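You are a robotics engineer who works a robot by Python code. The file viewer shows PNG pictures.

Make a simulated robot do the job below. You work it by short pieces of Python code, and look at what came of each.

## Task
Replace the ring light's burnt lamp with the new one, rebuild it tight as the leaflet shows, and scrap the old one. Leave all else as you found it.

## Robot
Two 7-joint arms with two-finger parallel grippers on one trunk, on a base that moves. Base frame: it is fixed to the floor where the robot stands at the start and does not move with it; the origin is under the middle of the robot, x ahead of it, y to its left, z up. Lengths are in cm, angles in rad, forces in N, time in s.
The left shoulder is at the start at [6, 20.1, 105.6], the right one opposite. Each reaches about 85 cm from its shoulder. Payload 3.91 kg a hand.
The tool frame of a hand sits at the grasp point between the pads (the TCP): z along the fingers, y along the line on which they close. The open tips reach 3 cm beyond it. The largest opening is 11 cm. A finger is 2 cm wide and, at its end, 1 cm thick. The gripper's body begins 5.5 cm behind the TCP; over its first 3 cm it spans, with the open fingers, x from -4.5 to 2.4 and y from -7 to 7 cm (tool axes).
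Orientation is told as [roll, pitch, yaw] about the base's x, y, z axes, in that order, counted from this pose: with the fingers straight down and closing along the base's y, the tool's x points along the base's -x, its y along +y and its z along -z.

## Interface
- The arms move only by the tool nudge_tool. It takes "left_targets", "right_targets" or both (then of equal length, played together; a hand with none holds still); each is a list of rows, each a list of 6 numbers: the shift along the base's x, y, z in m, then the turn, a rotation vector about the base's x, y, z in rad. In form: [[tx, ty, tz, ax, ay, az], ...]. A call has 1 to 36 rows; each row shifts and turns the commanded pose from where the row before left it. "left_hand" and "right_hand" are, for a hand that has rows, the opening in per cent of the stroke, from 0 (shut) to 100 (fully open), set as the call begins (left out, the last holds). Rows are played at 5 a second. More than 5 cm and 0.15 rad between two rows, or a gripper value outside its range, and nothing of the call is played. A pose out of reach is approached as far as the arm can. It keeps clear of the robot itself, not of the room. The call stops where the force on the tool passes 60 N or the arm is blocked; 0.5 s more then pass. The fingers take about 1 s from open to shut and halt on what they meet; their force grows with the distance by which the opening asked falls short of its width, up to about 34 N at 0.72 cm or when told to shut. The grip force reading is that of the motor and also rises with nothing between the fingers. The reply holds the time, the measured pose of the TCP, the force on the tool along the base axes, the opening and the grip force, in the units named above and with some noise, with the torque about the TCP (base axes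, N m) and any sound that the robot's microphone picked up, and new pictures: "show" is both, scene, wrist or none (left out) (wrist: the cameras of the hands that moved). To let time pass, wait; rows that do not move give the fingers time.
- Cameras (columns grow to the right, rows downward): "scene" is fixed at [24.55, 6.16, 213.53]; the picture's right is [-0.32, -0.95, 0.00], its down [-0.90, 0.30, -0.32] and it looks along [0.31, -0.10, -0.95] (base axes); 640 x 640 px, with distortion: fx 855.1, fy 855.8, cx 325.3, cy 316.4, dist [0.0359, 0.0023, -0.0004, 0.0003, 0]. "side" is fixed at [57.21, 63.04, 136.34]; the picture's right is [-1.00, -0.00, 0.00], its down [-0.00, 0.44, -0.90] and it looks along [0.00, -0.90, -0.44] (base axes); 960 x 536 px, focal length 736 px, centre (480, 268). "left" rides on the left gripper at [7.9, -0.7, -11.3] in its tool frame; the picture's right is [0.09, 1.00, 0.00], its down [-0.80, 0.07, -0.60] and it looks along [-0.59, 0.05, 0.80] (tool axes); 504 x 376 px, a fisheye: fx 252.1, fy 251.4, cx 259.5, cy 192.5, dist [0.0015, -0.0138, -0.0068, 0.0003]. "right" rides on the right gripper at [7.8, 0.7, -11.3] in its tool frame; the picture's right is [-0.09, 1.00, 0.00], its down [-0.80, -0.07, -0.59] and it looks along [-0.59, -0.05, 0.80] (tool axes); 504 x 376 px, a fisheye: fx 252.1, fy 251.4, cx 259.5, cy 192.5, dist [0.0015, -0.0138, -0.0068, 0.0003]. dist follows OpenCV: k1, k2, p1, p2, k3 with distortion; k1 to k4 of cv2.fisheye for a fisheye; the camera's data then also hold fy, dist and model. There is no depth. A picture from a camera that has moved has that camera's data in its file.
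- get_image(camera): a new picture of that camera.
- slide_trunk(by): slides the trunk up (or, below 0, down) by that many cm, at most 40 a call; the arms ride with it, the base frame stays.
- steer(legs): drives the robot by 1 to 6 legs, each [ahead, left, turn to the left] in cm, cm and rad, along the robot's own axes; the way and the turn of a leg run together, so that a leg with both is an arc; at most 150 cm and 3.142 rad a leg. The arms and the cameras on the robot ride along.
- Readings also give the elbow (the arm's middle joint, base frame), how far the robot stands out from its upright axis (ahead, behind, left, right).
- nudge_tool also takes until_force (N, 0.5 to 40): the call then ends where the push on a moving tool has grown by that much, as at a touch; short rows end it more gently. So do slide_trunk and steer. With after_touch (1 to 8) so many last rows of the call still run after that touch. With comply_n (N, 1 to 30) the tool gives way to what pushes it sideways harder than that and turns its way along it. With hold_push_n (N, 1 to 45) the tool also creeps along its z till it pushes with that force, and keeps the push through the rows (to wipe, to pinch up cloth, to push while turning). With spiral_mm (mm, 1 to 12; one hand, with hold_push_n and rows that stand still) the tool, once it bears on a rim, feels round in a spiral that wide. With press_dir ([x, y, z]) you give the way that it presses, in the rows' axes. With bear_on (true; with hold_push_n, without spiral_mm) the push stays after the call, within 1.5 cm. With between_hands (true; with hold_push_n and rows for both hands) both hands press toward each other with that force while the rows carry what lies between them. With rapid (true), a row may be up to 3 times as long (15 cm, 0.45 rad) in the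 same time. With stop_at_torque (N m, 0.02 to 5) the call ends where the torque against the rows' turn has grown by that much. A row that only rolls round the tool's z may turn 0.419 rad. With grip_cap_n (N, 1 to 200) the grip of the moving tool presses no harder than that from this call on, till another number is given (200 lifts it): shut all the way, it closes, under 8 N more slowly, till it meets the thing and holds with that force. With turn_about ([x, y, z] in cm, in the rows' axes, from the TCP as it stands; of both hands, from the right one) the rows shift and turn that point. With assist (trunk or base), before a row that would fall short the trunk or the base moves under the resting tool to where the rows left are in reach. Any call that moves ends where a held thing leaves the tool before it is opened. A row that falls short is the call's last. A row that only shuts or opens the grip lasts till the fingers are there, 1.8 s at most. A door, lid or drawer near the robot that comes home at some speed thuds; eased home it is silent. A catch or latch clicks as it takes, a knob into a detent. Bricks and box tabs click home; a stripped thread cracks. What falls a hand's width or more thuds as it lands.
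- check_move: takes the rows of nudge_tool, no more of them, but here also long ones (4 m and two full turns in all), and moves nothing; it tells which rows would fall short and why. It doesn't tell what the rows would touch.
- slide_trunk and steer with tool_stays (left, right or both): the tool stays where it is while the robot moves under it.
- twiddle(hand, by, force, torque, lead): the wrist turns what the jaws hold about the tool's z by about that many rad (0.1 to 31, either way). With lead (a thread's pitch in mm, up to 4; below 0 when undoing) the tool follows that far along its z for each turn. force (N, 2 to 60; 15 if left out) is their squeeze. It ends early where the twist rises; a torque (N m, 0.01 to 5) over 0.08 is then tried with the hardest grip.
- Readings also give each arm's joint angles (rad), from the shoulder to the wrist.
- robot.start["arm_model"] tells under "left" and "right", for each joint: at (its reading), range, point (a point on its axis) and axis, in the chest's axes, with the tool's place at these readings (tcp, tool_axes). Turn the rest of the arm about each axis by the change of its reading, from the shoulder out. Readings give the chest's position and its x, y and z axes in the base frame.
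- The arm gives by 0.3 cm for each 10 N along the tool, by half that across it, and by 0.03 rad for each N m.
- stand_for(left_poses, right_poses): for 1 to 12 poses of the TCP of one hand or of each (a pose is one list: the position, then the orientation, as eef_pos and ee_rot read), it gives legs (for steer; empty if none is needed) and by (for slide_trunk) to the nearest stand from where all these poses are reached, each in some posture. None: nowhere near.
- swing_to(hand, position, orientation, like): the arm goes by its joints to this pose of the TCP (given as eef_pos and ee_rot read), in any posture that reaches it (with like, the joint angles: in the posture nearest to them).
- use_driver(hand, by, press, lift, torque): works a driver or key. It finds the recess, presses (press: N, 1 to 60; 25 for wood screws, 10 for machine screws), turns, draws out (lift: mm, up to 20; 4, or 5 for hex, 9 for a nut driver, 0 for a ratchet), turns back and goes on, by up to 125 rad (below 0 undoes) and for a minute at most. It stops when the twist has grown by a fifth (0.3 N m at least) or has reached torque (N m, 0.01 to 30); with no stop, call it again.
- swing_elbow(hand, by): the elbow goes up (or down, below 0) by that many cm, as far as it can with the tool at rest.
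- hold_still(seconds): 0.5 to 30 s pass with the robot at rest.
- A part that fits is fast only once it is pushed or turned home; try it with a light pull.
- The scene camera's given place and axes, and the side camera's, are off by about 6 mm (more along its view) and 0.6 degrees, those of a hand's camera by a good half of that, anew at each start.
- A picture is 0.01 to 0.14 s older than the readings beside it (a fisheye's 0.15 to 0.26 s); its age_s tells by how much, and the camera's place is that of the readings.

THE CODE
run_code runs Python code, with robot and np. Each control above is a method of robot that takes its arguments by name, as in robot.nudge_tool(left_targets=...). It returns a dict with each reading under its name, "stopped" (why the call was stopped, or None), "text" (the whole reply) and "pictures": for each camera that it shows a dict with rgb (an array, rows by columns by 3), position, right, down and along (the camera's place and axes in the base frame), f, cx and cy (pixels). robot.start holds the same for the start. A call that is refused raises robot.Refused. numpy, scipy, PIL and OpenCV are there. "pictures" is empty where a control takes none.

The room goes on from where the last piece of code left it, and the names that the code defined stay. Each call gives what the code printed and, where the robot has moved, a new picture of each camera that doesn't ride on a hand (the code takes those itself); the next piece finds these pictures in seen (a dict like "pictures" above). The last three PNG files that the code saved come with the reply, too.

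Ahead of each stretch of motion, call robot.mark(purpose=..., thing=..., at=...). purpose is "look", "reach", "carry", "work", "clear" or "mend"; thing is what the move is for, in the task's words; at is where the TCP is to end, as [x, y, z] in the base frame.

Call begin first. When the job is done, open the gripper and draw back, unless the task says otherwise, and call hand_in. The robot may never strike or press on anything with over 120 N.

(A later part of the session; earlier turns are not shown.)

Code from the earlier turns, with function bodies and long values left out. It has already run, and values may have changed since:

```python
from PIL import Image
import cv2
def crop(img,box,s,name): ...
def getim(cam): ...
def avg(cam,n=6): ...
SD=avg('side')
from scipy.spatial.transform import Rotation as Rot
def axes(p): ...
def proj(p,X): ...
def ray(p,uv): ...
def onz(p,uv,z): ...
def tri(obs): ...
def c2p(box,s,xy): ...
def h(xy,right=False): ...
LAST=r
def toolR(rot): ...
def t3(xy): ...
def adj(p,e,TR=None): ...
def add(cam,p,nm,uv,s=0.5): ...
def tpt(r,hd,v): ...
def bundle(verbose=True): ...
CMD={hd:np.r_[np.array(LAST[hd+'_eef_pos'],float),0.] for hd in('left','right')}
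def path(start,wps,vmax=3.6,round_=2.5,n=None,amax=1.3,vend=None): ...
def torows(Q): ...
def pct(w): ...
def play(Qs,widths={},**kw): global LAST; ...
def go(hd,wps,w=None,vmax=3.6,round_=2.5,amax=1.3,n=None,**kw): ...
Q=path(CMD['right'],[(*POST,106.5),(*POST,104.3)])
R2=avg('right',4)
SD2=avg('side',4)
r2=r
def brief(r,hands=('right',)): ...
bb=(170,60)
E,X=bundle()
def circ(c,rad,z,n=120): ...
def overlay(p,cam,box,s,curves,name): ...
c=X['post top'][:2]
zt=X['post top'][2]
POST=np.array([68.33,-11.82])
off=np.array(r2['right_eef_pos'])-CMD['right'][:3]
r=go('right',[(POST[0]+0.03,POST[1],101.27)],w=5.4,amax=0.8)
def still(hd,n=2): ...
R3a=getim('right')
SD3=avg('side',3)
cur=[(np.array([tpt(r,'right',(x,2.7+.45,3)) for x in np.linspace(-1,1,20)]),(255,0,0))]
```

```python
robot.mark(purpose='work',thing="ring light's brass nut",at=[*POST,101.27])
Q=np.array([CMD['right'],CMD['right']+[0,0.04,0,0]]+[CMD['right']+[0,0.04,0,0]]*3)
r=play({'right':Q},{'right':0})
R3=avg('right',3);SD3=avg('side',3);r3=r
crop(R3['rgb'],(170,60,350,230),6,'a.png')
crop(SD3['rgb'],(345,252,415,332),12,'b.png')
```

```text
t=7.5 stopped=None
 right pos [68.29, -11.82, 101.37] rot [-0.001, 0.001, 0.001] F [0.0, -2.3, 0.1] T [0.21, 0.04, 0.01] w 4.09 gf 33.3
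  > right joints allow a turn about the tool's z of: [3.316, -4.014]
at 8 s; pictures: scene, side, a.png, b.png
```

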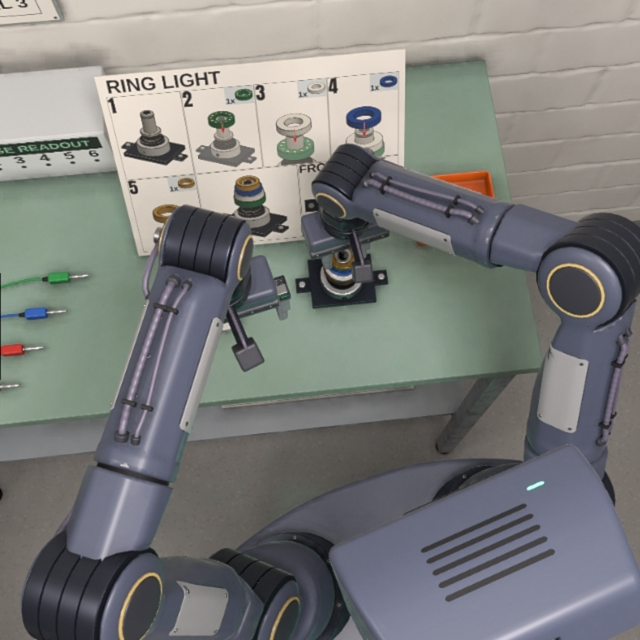

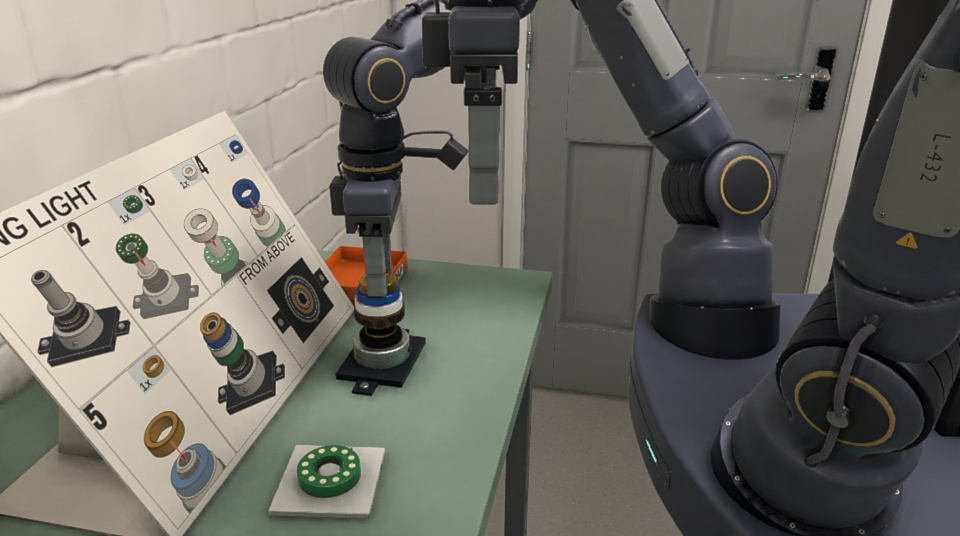

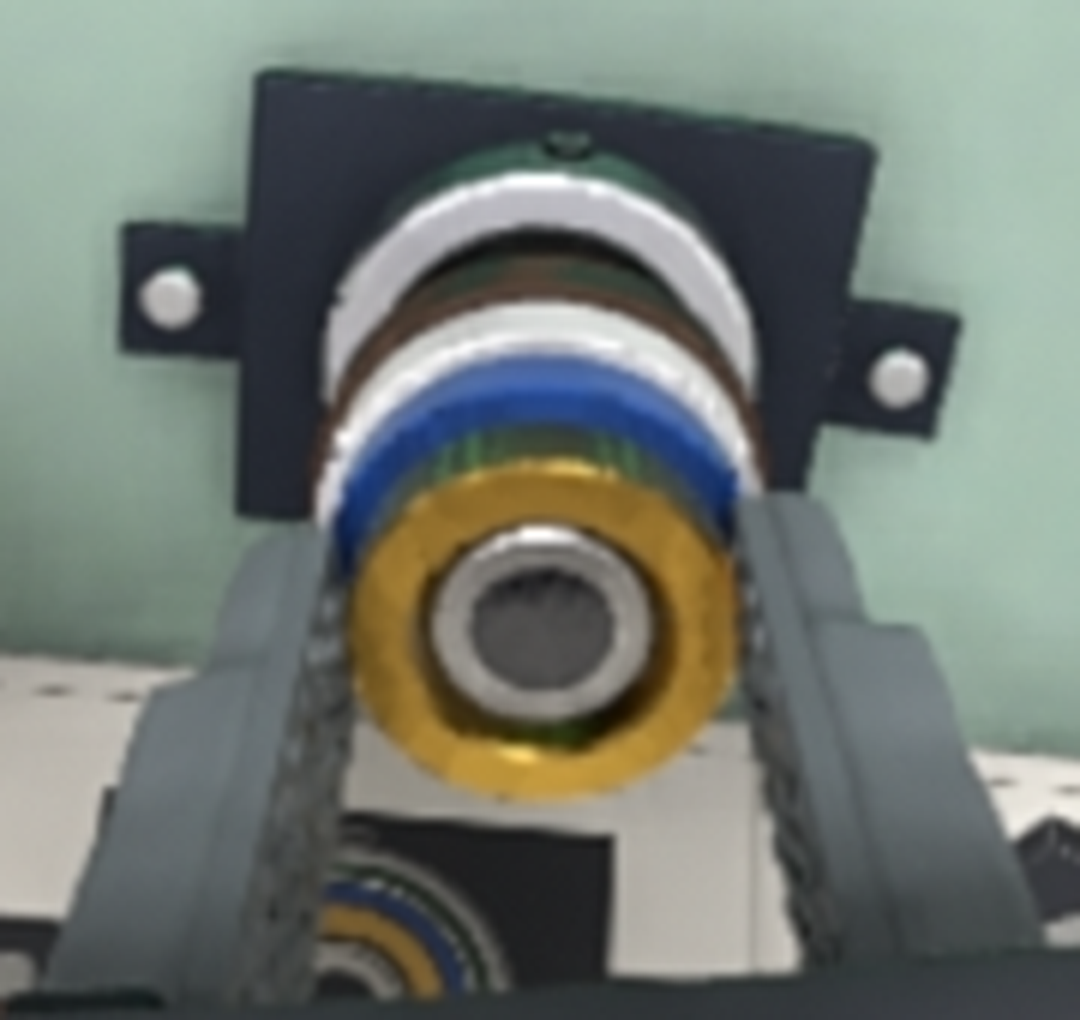

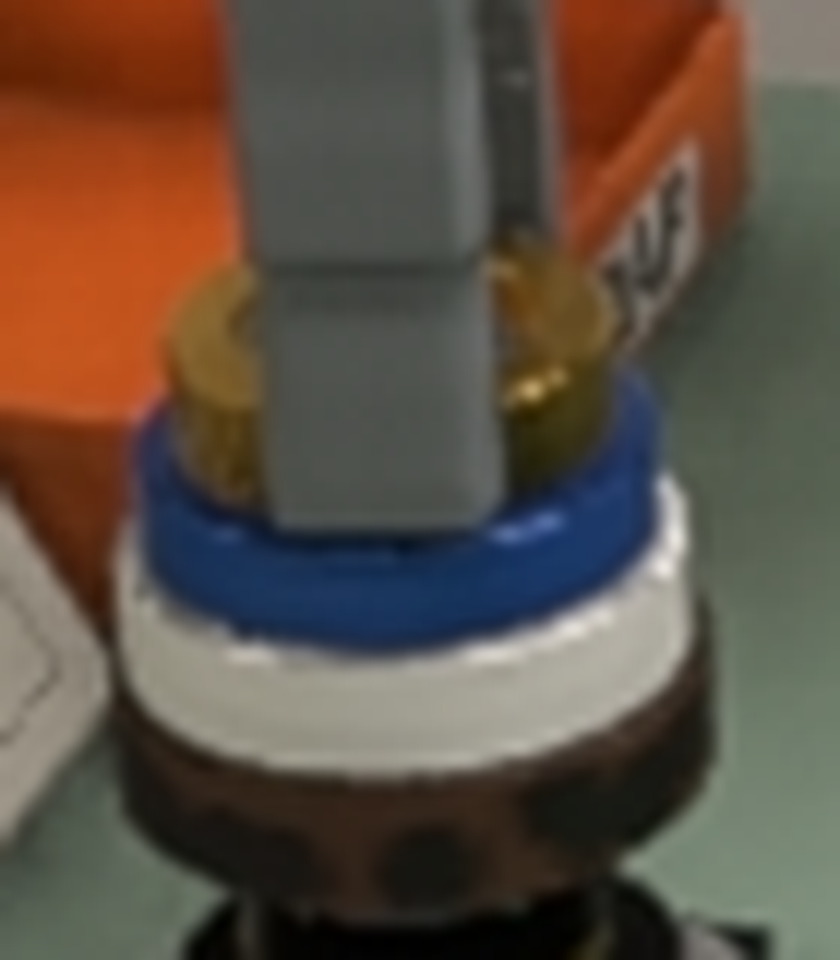

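```python
robot.mark(purpose='work',thing="ring light's brass nut",at=[*POST,101.7])
r=robot.twiddle(hand='right',by=-12.5,force=25,torque=1.0,lead=-1.5);LAST=r
print(r['text'])
R4=avg('right',3);SD4=avg('side',3);r4=r
crop(R4['rgb'],(170,60,350,230),6,'a.png')
crop(SD4['rgb'],(345,252,415,332),12,'b.png')
```

```text
time: 56.9
left_eef_pos: [56.75, 6.49, 120.3]
left_ee_rot: [0.001, 0.001, 0.001]
left_contact_force: [-0.3, 0.7, -0.7]
left_mean force: [-0.02, 0.02, -0.01]
left_wrist_torque: [0.01, 0.0, -0.01]
left_width: 10.98
left_grasp_force: 0.0
left_joint angles: [-0.675, 0.147, -0.091, 1.529, -0.278, 1.66, 0.586]
left_elbow: [30.66, 23.58, 138.31]
right_eef_pos: [68.54, -11.75, 101.59]
right_ee_rot: [-0.005, -0.004, 3.079]
right_contact_force: [0.1, -0.5, 0.4]
right_mean force: [-0.07, -0.3, -0.28]
right_wrist_torque: [0.0, -0.03, 0.01]
right_width: 6.21
right_grasp_force: 0.0
right_joint angles: [-0.016, 0.677, 0.599, 1.538, -0.684, 1.299, -2.257]
right_elbow: [47.96, -33.98, 130.32]
trunk travel left (down, up): [-50.0, 9.0]
robot x, y, heading: [20.74, -4.83, 0.002]
stands out: [58.1, 28.7, 36.3, 36.6]
chest position: [20.91, -5.11, 105.63]
chest axes: [[1.0, -0.0001, -0.0017], [0.0001, 1.0, -0.0001], [0.0017, 0.0001, 1.0]]
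fingers rolled: -12.497
strokes: 5
at 57 s; pictures: scene, side, a.png, b.png
```

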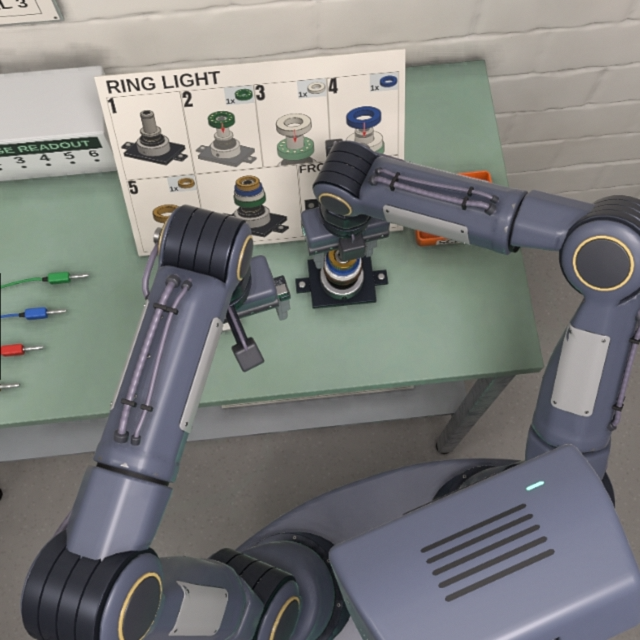

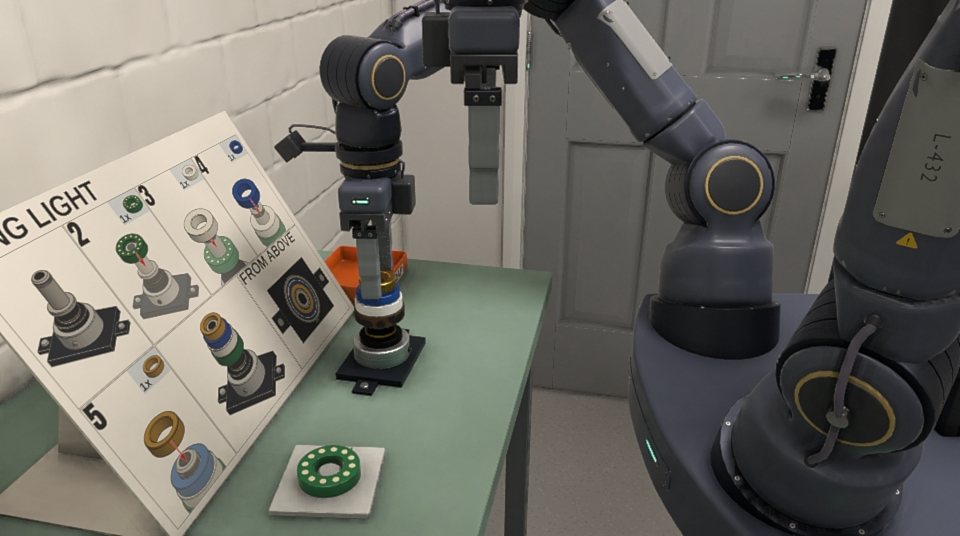

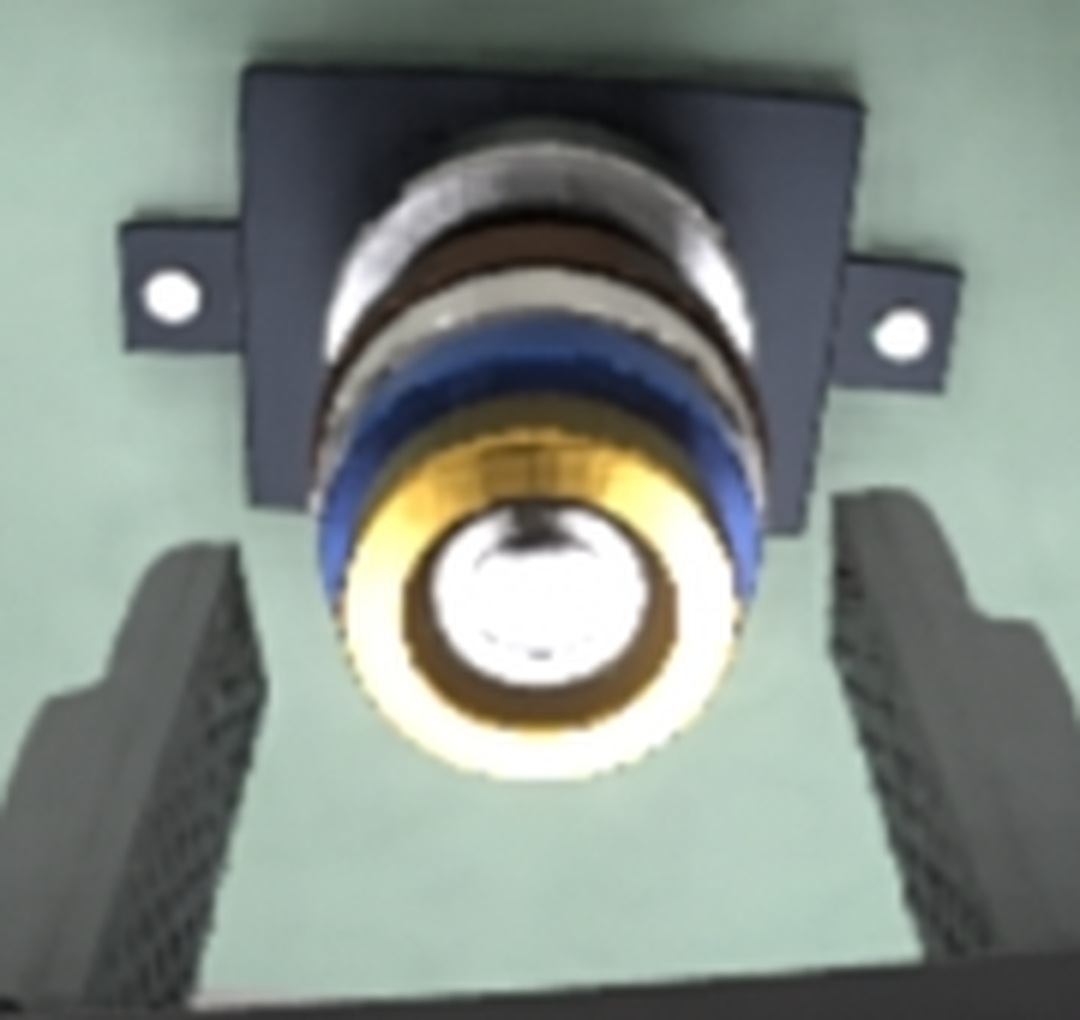

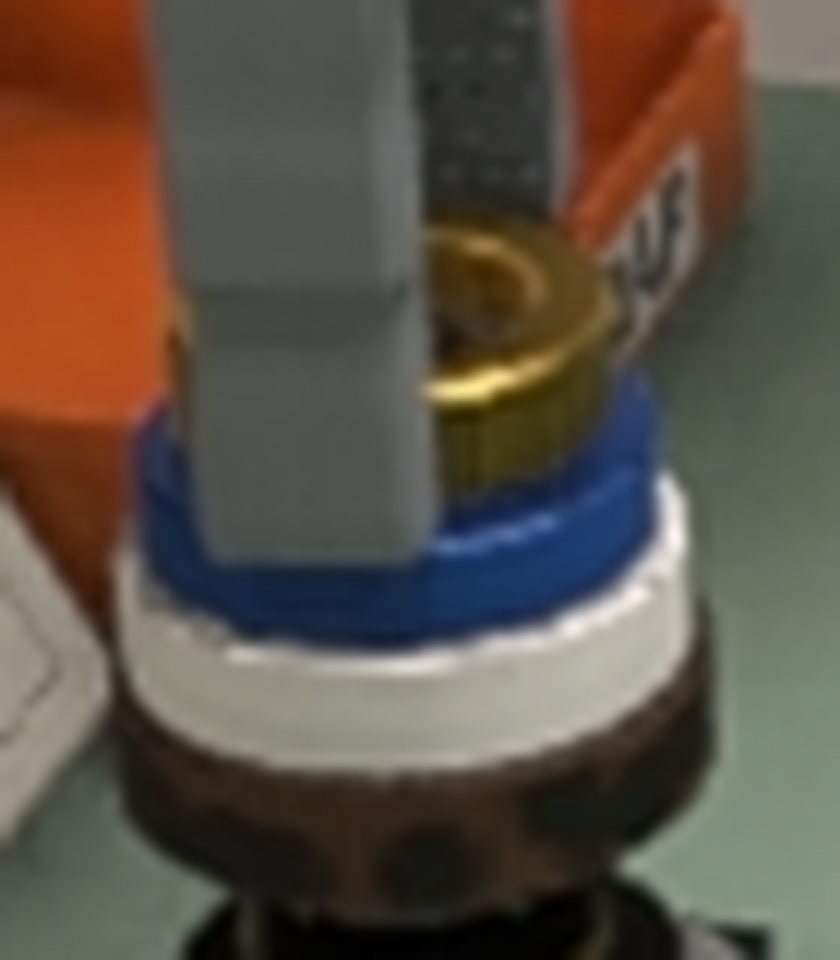

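```python
for k,uv in {'screw R':(170,297),'screw L':(898,378),'post top':(542,628),'plate near-right':(257,72),'plate near-left':(879,144),'plate far-right':(236,514)}.items(): add('right',R3,k,c2p(bb,6,uv),0.5 if 'plate' not in k else 0.8)
for k,uv in {'screw L':(172,297),'screw R':(901,336),'post top':(540,598),'plate far-left':(243,68),'plate far-right':(863,102),'plate near-left':(250,505),'plate near-right':(806,531)}.items(): add('right',R4,k,c2p(bb,6,uv),0.5 if 'plate' not in k else 0.8)
E,X=bundle()
print(R3['position'],R4['position'],tpt(r3,'right',(7.8,.7,-11.3)),tpt(r4,'right',(7.8,.7,-11.3)))
c=X['post top'][:2];zt=X['post top'][2]
ims=[]
for p,dz,rr,w in ((SD3,0,r3,2.1),(SD4,0.3,r4,3.1)):
    cur=[(circ(c,2.1,zt+0.15+dz),(255,0,0)),(circ(c,2.1,zt-.85+dz),(255,0,0)),(np.array([tpt(rr,'right',(x,(w+.45)*(1 if dz==0 else -1),3)) for x in np.linspace(-1,1,20)]),(0,255,0))]
    ims.append(overlay(p,'side',(350,262,405,312),14,cur,None))
Image.fromarray(np.hstack(ims)).save('a.png')
```

```text
scene [0.12 0.2  0.43] [-0.52  0.22 -0.48]
side [ 0.33 -0.32  0.39] [ 0.05  0.25 -0.07]
left [-0.14  0.15 -1.04] [-0.01 -0.16 -0.11]
right [-0.17  0.15 -0.15] [-0.06  0.46  0.21]
card FL [75.35 13.53 89.07] [0.11 0.13 0.17]
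card FR [75.    4.63 89.  ] [0.09 0.1  0.15]
card NL [66.49 13.86 89.01] [0.09 0.12 0.16]
card NR [66.18  5.   88.92] [0.07 0.1  0.14]
lamp top [70.79  9.2  90.38] [0.09 0.11 0.15]
leaf BL [81.87 16.98 89.2 ] [0.17 0.16 0.23]
leaf BR [ 73.64 -23.71  88.75] [0.11 0.11 0.2 ]
plate far-left [73.27 -7.78 89.02] [0.05 0.05 0.13]
plate far-right [ 71.28 -17.38  88.94] [0.06 0.06 0.18]
plate near-left [65.59 -6.13 89.06] [0.05 0.05 0.12]
plate near-right [ 63.62 -15.74  89.  ] [0.05 0.06 0.13]
post top [ 68.43 -11.72  98.95] [0.02 0.03 0.09]
screw L [69.7  -5.7  88.94] [0.04 0.04 0.12]
screw R [ 67.15 -17.76  88.93] [0.04 0.05 0.15]
table NR [ 46.05 -36.42  87.89] [0.14 0.19 0.28]
res scene plate near-left [0.07 0.75]
res scene table NR [ 1.28 -2.07]
res side [ 56.78  12.24 117.33] [-2.12 -0.29]
res side [ 60.5  -19.35 109.56] [-0.07 -0.53]
res right post top [1.1  0.93]
res side [ 68.48  -8.35 101.29] [ 0.64 -0.47]
res right [ 67.53 -15.   101.37] [ 1.3  -1.09]
res right [ 67.53  -8.8  101.36] [-2.06 -1.39]
res right screw R [-1.09 -0.38]
res right plate near-right [-1.39 -0.03]
[ 60.46 -10.94 112.62] [ 76.29 -13.01 112.91] [ 60.5  -11.12 112.68] [ 76.32 -13.   112.86]
at 57 s; pictures: a.png
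```

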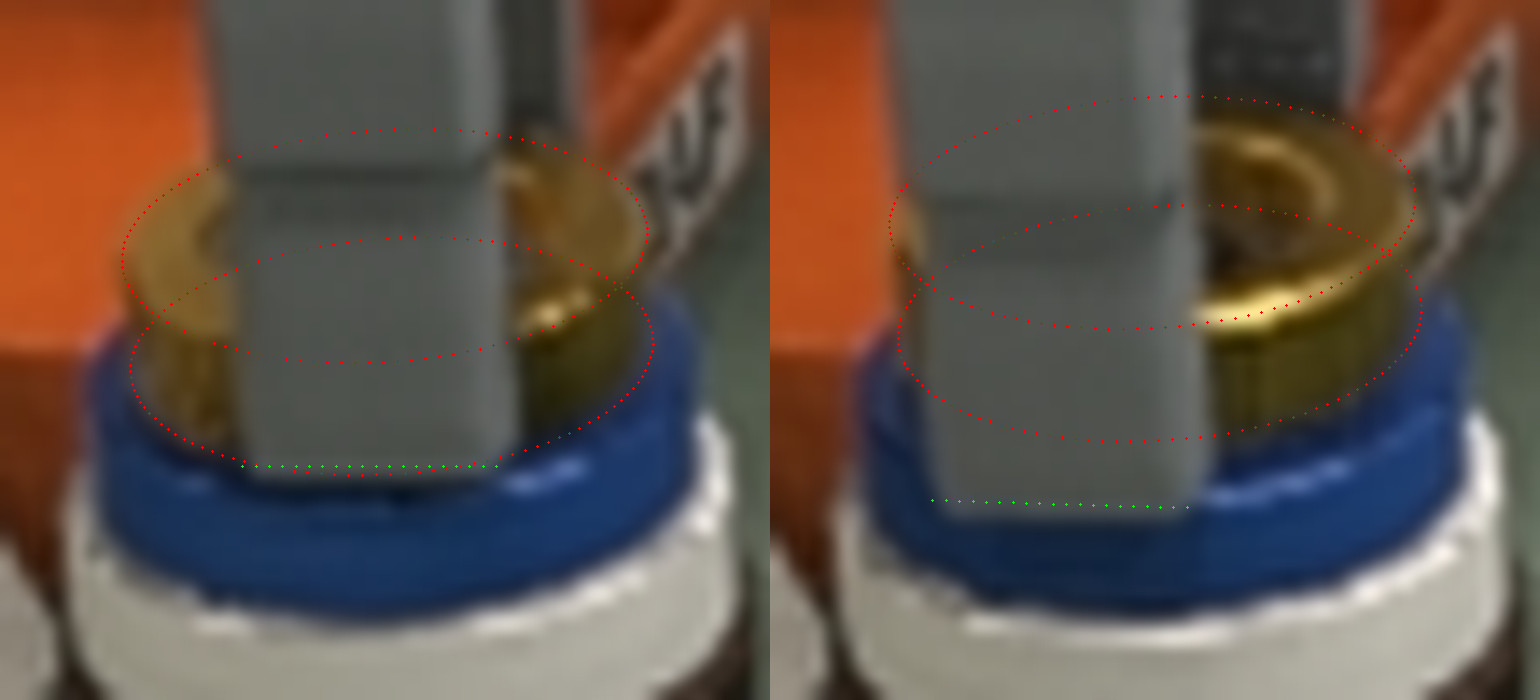

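```python
POST=np.array([68.43,-11.76])
robot.mark(purpose='work',thing="ring light's brass nut",at=[*POST,102.2])
r=robot.twiddle(hand='right',by=-25,force=20,torque=1.0,lead=-1.5);LAST=r
print(r['text'])
R5=avg('right',3);SD5=avg('side',3);r5=r
crop(R5['rgb'],(170,60,350,230),6,'a.png')
crop(SD5['rgb'],(345,252,415,332),12,'b.png')
```

```text
time: 100.1
left_eef_pos: [56.75, 6.49, 120.3]
left_ee_rot: [0.001, 0.001, 0.001]
left_contact_force: [-0.1, 0.6, 0.1]
left_wrist_torque: [-0.01, -0.05, 0.03]
left_width: 10.98
left_grasp_force: 0.1
left_joint angles: [-0.675, 0.147, -0.091, 1.529, -0.278, 1.66, 0.586]
left_elbow: [30.66, 23.58, 138.31]
right_eef_pos: [68.49, -11.64, 102.1]
right_ee_rot: [0.004, -0.012, -2.683]
right_contact_force: [0.6, 0.3, -0.3]
right_wrist_torque: [-0.01, 0.04, 0.0]
right_width: 4.12
right_grasp_force: 19.6
right_joint angles: [-0.003, 0.686, 0.635, 1.52, -0.703, 1.342, -2.766]
right_elbow: [48.09, -33.86, 130.41]
trunk travel left (down, up): [-50.0, 9.0]
robot x, y, heading: [20.74, -4.83, 0.002]
stands out: [57.8, 28.7, 36.3, 36.8]
chest position: [20.92, -5.11, 105.63]
chest axes: [[1.0, -0.0001, -0.0018], [0.0001, 1.0, -0.0001], [0.0018, 0.0001, 1.0]]
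fingers rolled: -9.948
strokes: 4
stopped: it has come off its thread and is still held
at 100 s; pictures: scene, side, a.png, b.png
```

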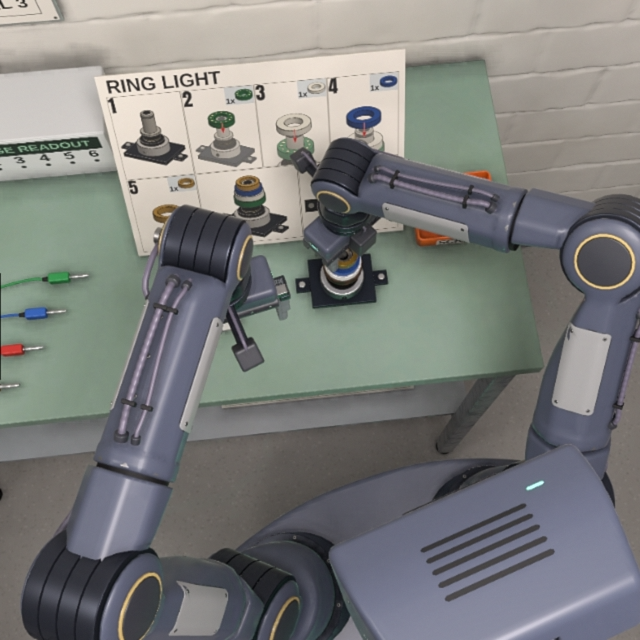

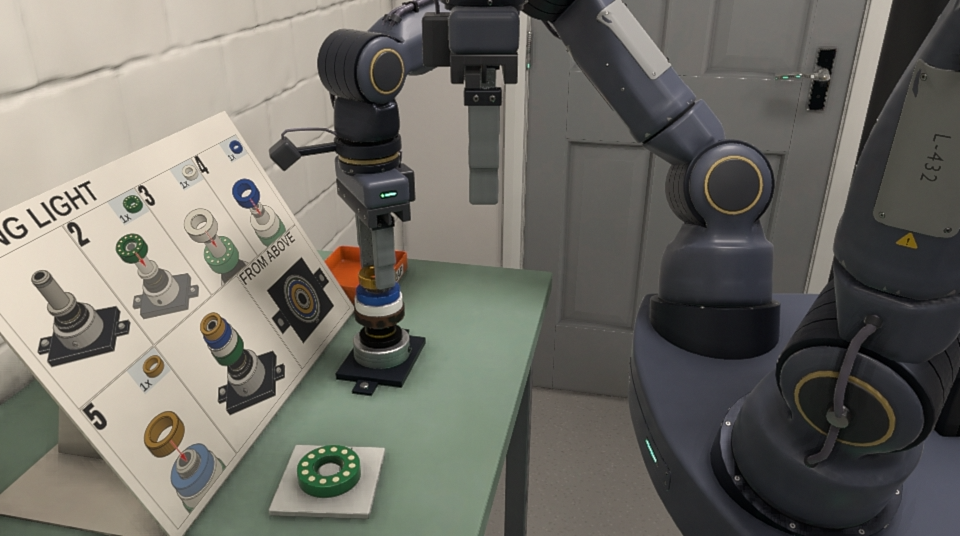

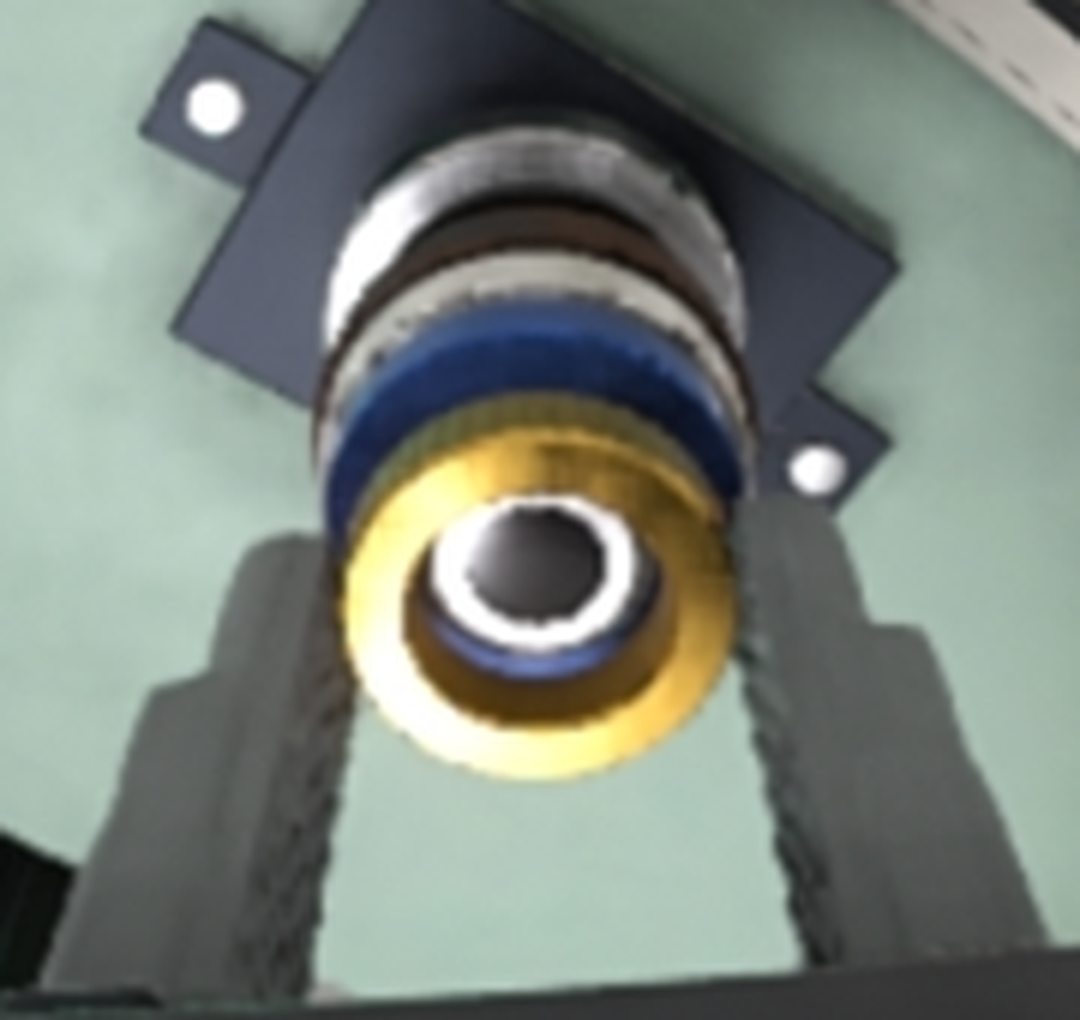

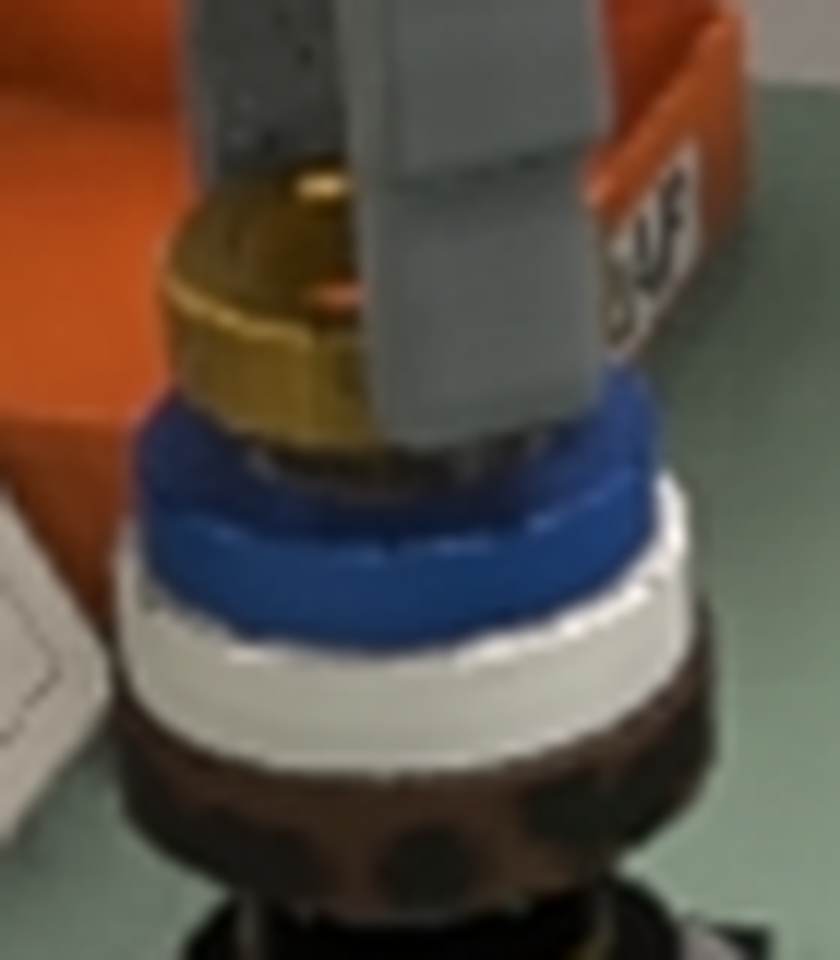

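```python
CMD['right']=np.array([68.47,-11.68,102.1,3.60])
NUT=np.array([58.0,-22.0])
robot.mark(purpose='carry',thing="ring light's brass nut",at=[*NUT,91.5])
Q=path(CMD['right'],[(68.47,-11.68,105.2,3.60),(60.0,-20.0,101.5,2.3),(*NUT,96,1.7),(*NUT,92.5,1.7)],vmax=3.9)
print(len(Q),robot.check_move(right_targets=torows(Q))['text'])
r=play({'right':Q})
r=go('right',[(*NUT,90.9,1.7)],n=6,until_force=2.5)
R6=avg('right',2);SD6=avg('side',3);r6=r
crop(R6['rgb'],(170,60,350,230),6,'a.png')
crop(SD6['rgb'],(345,250,525,370),7,'b.png')
```

```text
21 every row is in reach
t=104.4 stopped=None
 right pos [57.96, -22.1, 92.61] rot [0.002, -0.015, 1.706] F [0.2, 0.9, -1.4] T [0.02, 0.03, 0.02] w 4.10 gf 33.3
  > right joints allow a turn about the tool's z of: [5.585, -2.443]
t=106.0 stopped=stopped in row 5 (right hand): the force on the tool changed by as much as was asked; the commanded pose now lies on the row's line, as far along as the tool got
 right pos [57.9, -22.06, 91.47] rot [0.0, -0.015, 1.706] F [0.7, 0.0, -1.3] T [0.01, -0.03, -0.02] w 4.10 gf 32.8
  > right joints allow a turn about the tool's z of: [5.585, -2.443]
  > stopped in row 5 (right hand): the force on the tool changed by as much as was asked; the commanded pose now lies on the row's line, as far along as the tool got
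at 106 s; pictures: scene, side, a.png, b.png
```

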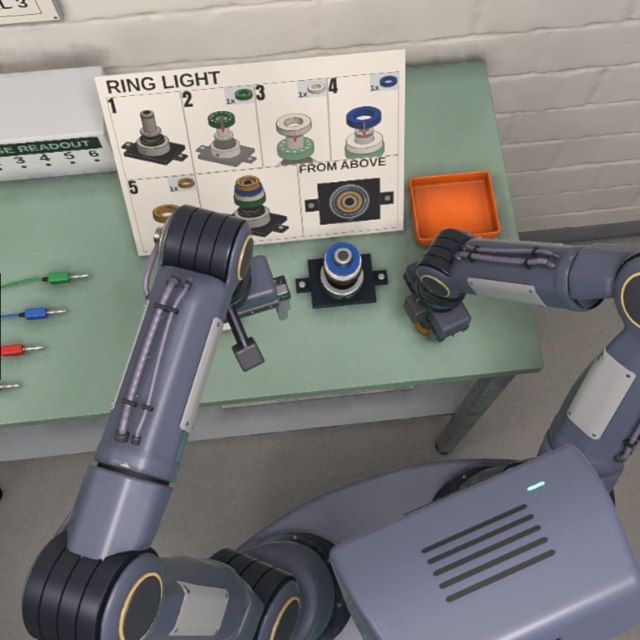

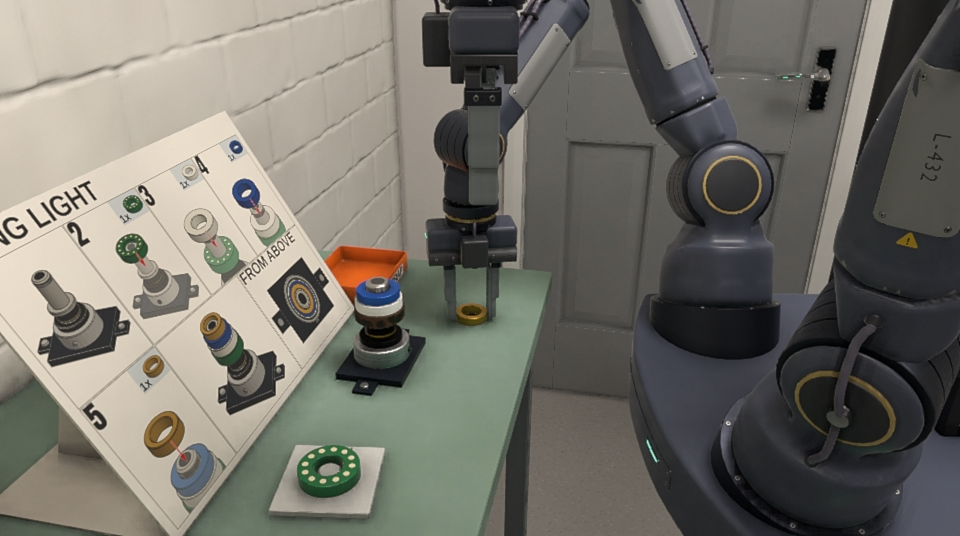

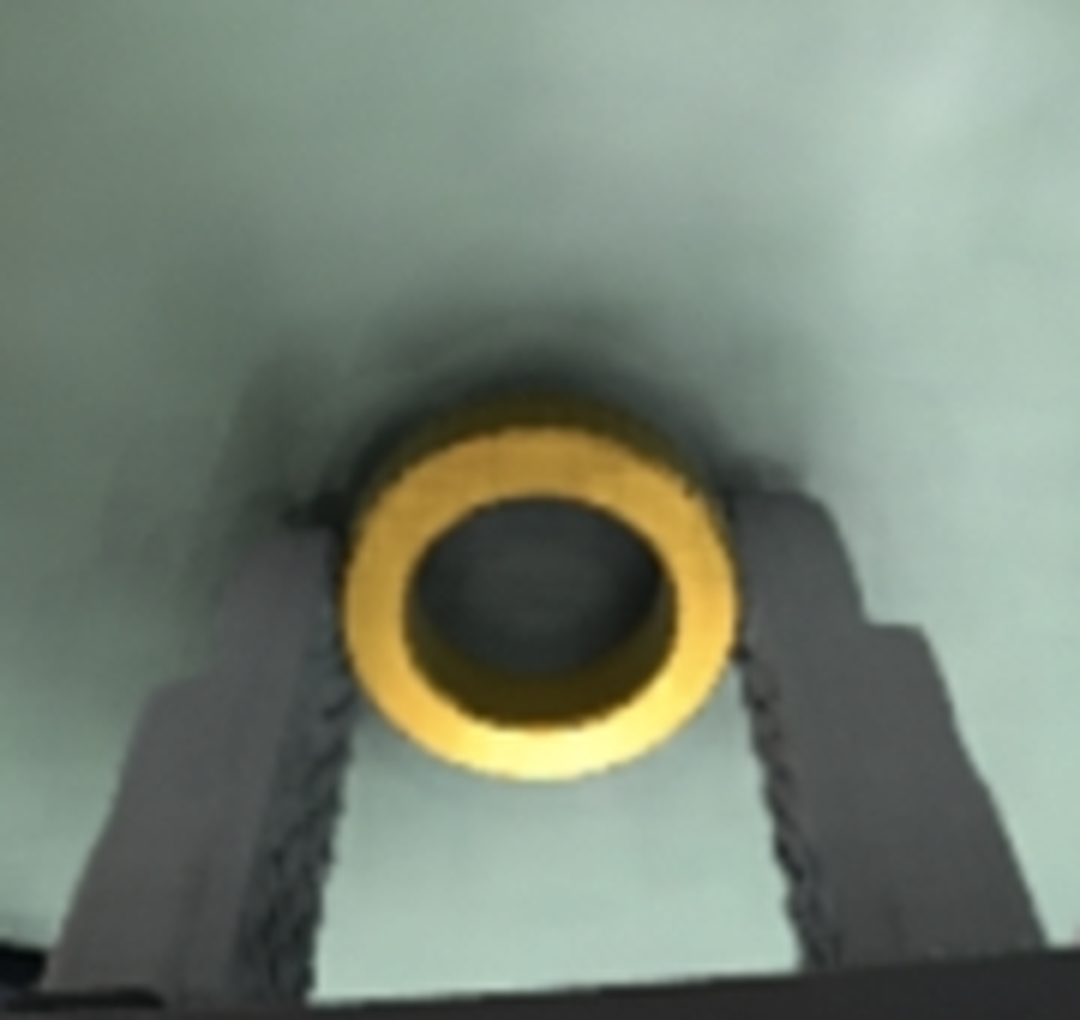

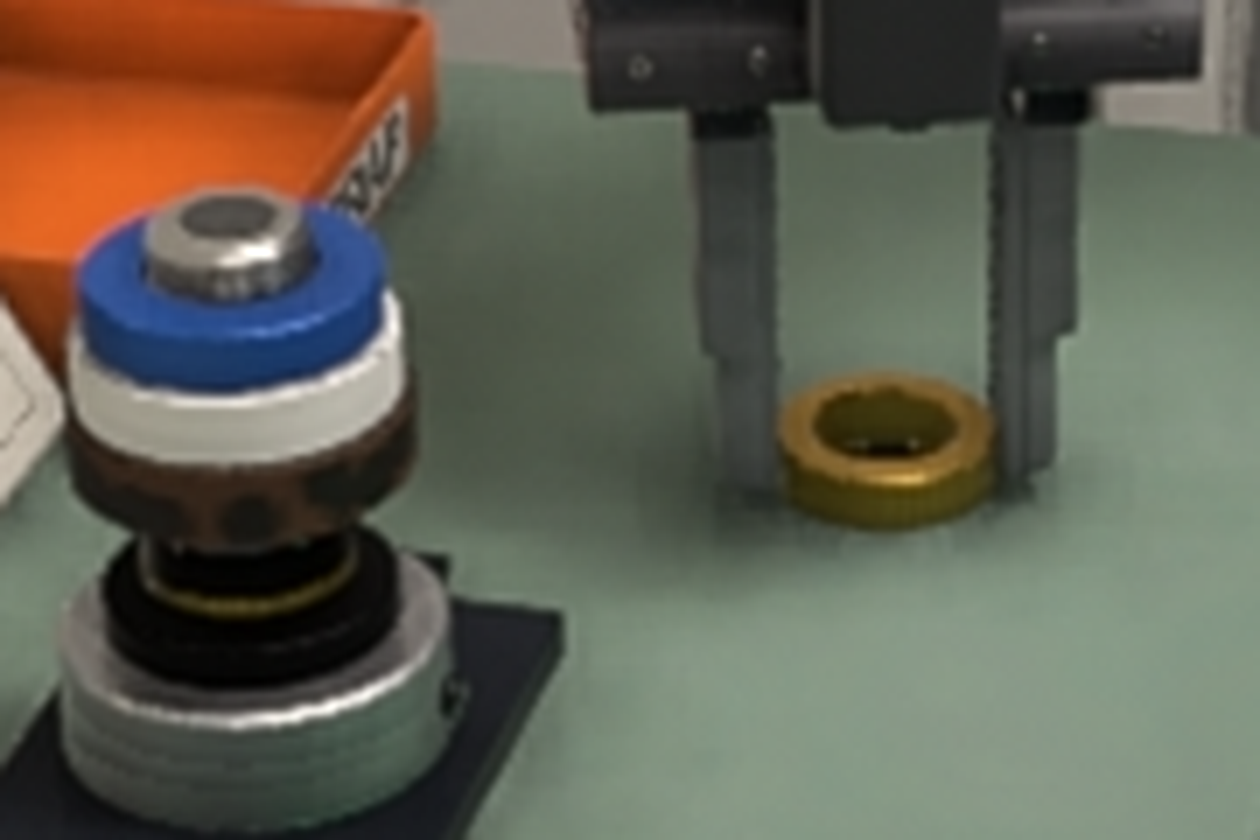

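```python
def torows(Q,tilt0=(0,0)):
    n=len(Q)-1;rows=[]
    Rs=[Rot.from_euler('xyz',[tilt0[0]*(1-i/n),tilt0[1]*(1-i/n),Q[i,3]]) for i in range(n+1)]
    for i in range(n):
        rows.append(list(((Q[i+1,:3]-Q[i,:3])/100).tolist())+(Rs[i+1]*Rs[i].inv()).as_rotvec().tolist())
    return rows
def play(Qs,widths={},tilt={},**kw):
    global LAST
    n=max(len(q) for q in Qs.values());args={}
    for hd,Q in Qs.items():
        Q=np.vstack([Q]+[Q[-1:]]*(n-len(Q)));args[hd+'_targets']=torows(Q,tilt.get(hd,(0,0)))
        if hd in widths and widths[hd] is not None: args[hd+'_hand']=pct(widths[hd])
    r=robot.nudge_tool(**args,**kw);LAST=r
    for hd,Q in Qs.items():
        if r['stopped']:
            y=r[hd+'_ee_rot'][2];y+=2*np.pi*round((Q[-1,3]-y)/(2*np.pi));CMD[hd]=np.r_[r[hd+'_eef_pos'],y]
        else: CMD[hd]=Q[-1].copy()
    brief(r,list(Qs))
    for ln in r['text'].split('\n'):
        if not ln.startswith(('time','left_','right_','trunk travel','robot x','stands out','chest','right joints','left joints','stopped in')): print('  >',ln)
    return r
def grip(hd,w,**kw): return play({hd:still(hd,1)},{hd:w},**kw)
CMD['right']=np.array([57.96,-22.06,91.45,1.703]);NUTPOSE=CMD['right'].copy()
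robot.mark(purpose='clear',thing="ring light's brass nut",at=[57.96,-22.06,91.45])
grip('right',6.4)
robot.mark(purpose='reach',thing="ring light's blue ring",at=[*POST,100.2])
Q=path(CMD['right'],[(57.96,-22.06,95,1.703),(60.5,-19.5,103,1.0),(*POST,104.6,0),(*POST,100.2,0)],vmax=3.9)
print(Q)
r=play({'right':Q},tilt={'right':(0.001,-0.016)})
R7=avg('right',2);SD7=avg('side',3);r7=r
crop(R7['rgb'],(170,60,350,230),6,'a.png')
crop(SD7['rgb'],(345,252,415,332),12,'b.png')
```

```text
t=106.9 stopped=None
 right pos [58.03, -22.21, 91.48] rot [0.002, -0.015, 1.706] F [-0.6, 0.3, 0.1] T [-0.03, -0.02, 0.02] w 6.41 gf 0.0
[[ 57.96 -22.06  91.45   1.7 ]
 [ 57.96 -22.06  92.2    1.7 ]
 [ 57.98 -22.04  94.17   1.7 ]
 [ 58.3  -21.72  96.08   1.61]
 [ 58.74 -21.27  97.47   1.49]
 [ 59.18 -20.83  98.85   1.36]
 [ 59.62 -20.38 100.24   1.24]
 [ 60.07 -19.94 101.63   1.12]
 [ 60.61 -19.4  102.82   1.  ]
 [ 61.51 -18.51 103.2    0.87]
 [ 62.5  -17.55 103.4    0.75]
 [ 63.48 -16.59 103.6    0.62]
 [ 64.46 -15.63 103.8    0.5 ]
 [ 65.45 -14.67 104.     0.38]
 [ 66.43 -13.71 104.2    0.25]
 [ 67.41 -12.75 104.39   0.13]
 [ 68.22 -11.96 104.13   0.03]
 [ 68.43 -11.76 102.12   0.  ]
 [ 68.43 -11.76 100.72   0.  ]
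 [ 68.43 -11.76 100.2    0.  ]]
t=111.0 stopped=None
 right pos [68.32, -11.9, 100.15] rot [0.0, 0.011, 0.001] F [-0.1, -0.8, 0.2] T [0.01, -0.01, 0.0] w 6.41 gf 0.2
at 111 s; pictures: scene, side, a.png, b.png
```

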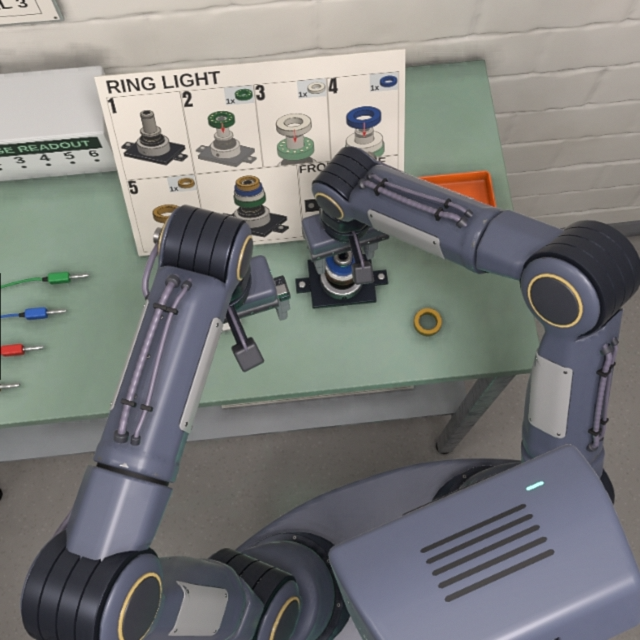

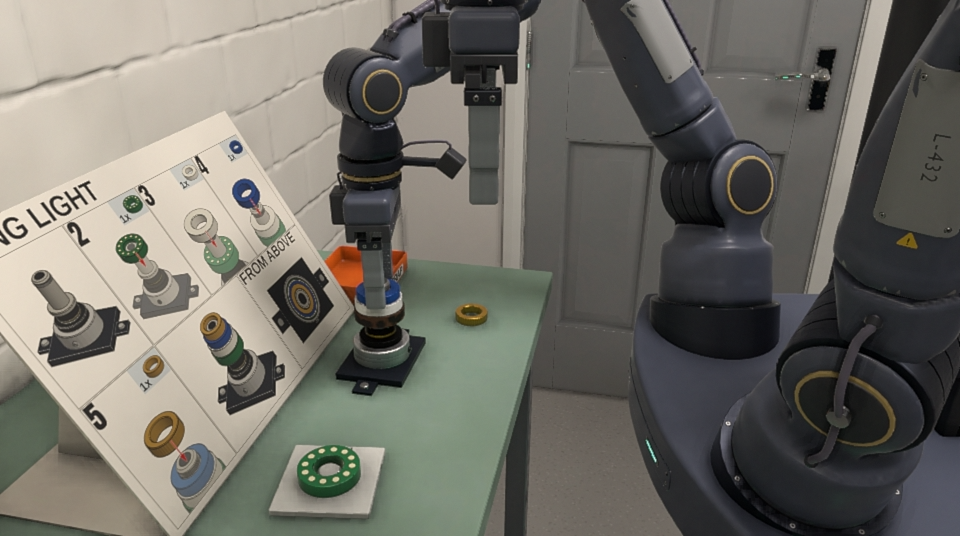

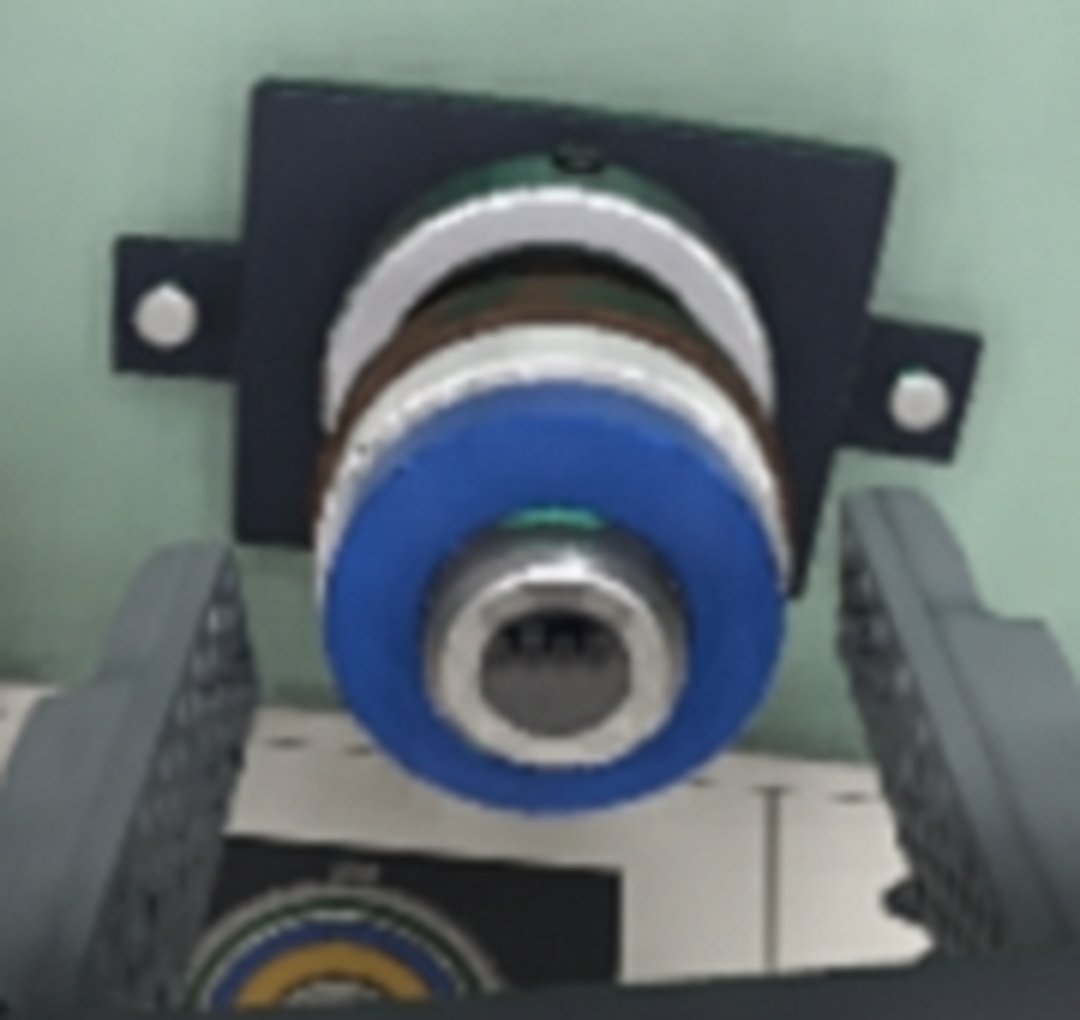

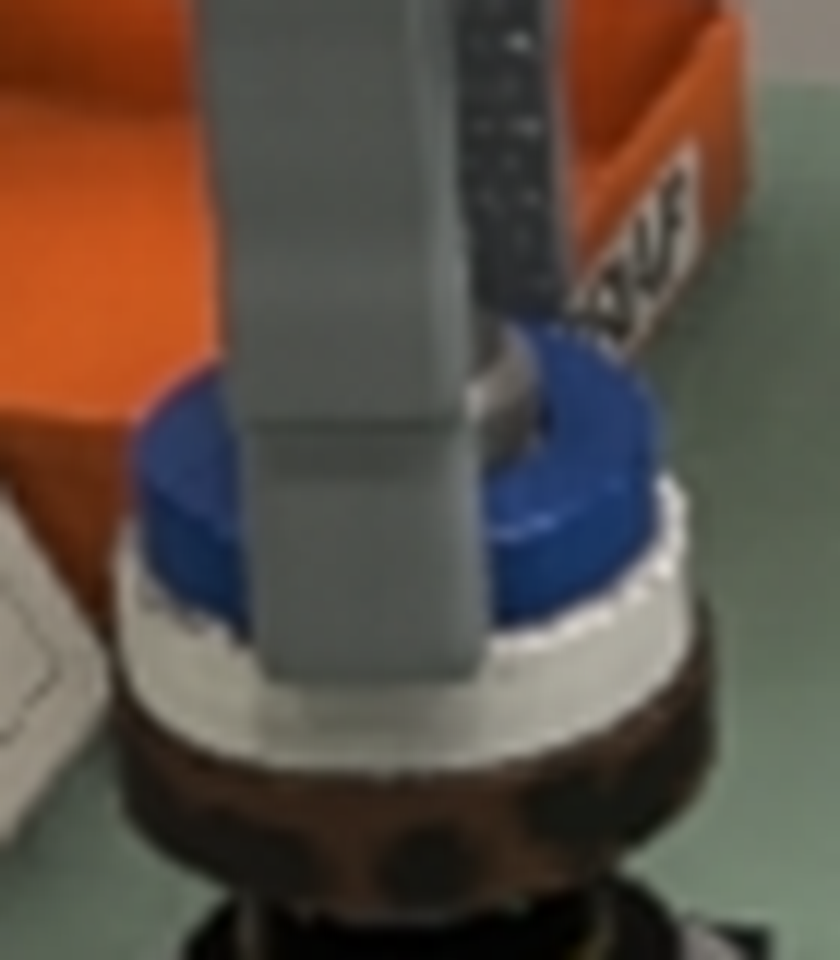

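```python
CMD['right']=np.array([68.33,-11.89,100.16,0.0])
robot.mark(purpose='reach',thing="ring light's blue ring",at=[*POST,100.22])
Q=np.array([CMD['right']]+[[*POST,100.22,0]]*4)
r=play({'right':Q},{'right':0},tilt={'right':(0,0.009)},grip_cap_n=18)
R8=avg('right',3);SD8=avg('side',3);r8=r
crop(R8['rgb'],(170,60,350,230),6,'a.png')
crop(SD8['rgb'],(345,252,415,332),12,'b.png')
```

```text
t=112.4 stopped=None
 right pos [68.58, -11.78, 100.33] rot [0.004, -0.001, -0.001] F [-0.1, 0.3, -0.4] T [0.0, 0.04, 0.0] w 4.91 gf 16.7
at 112 s; pictures: scene, side, a.png, b.png
```

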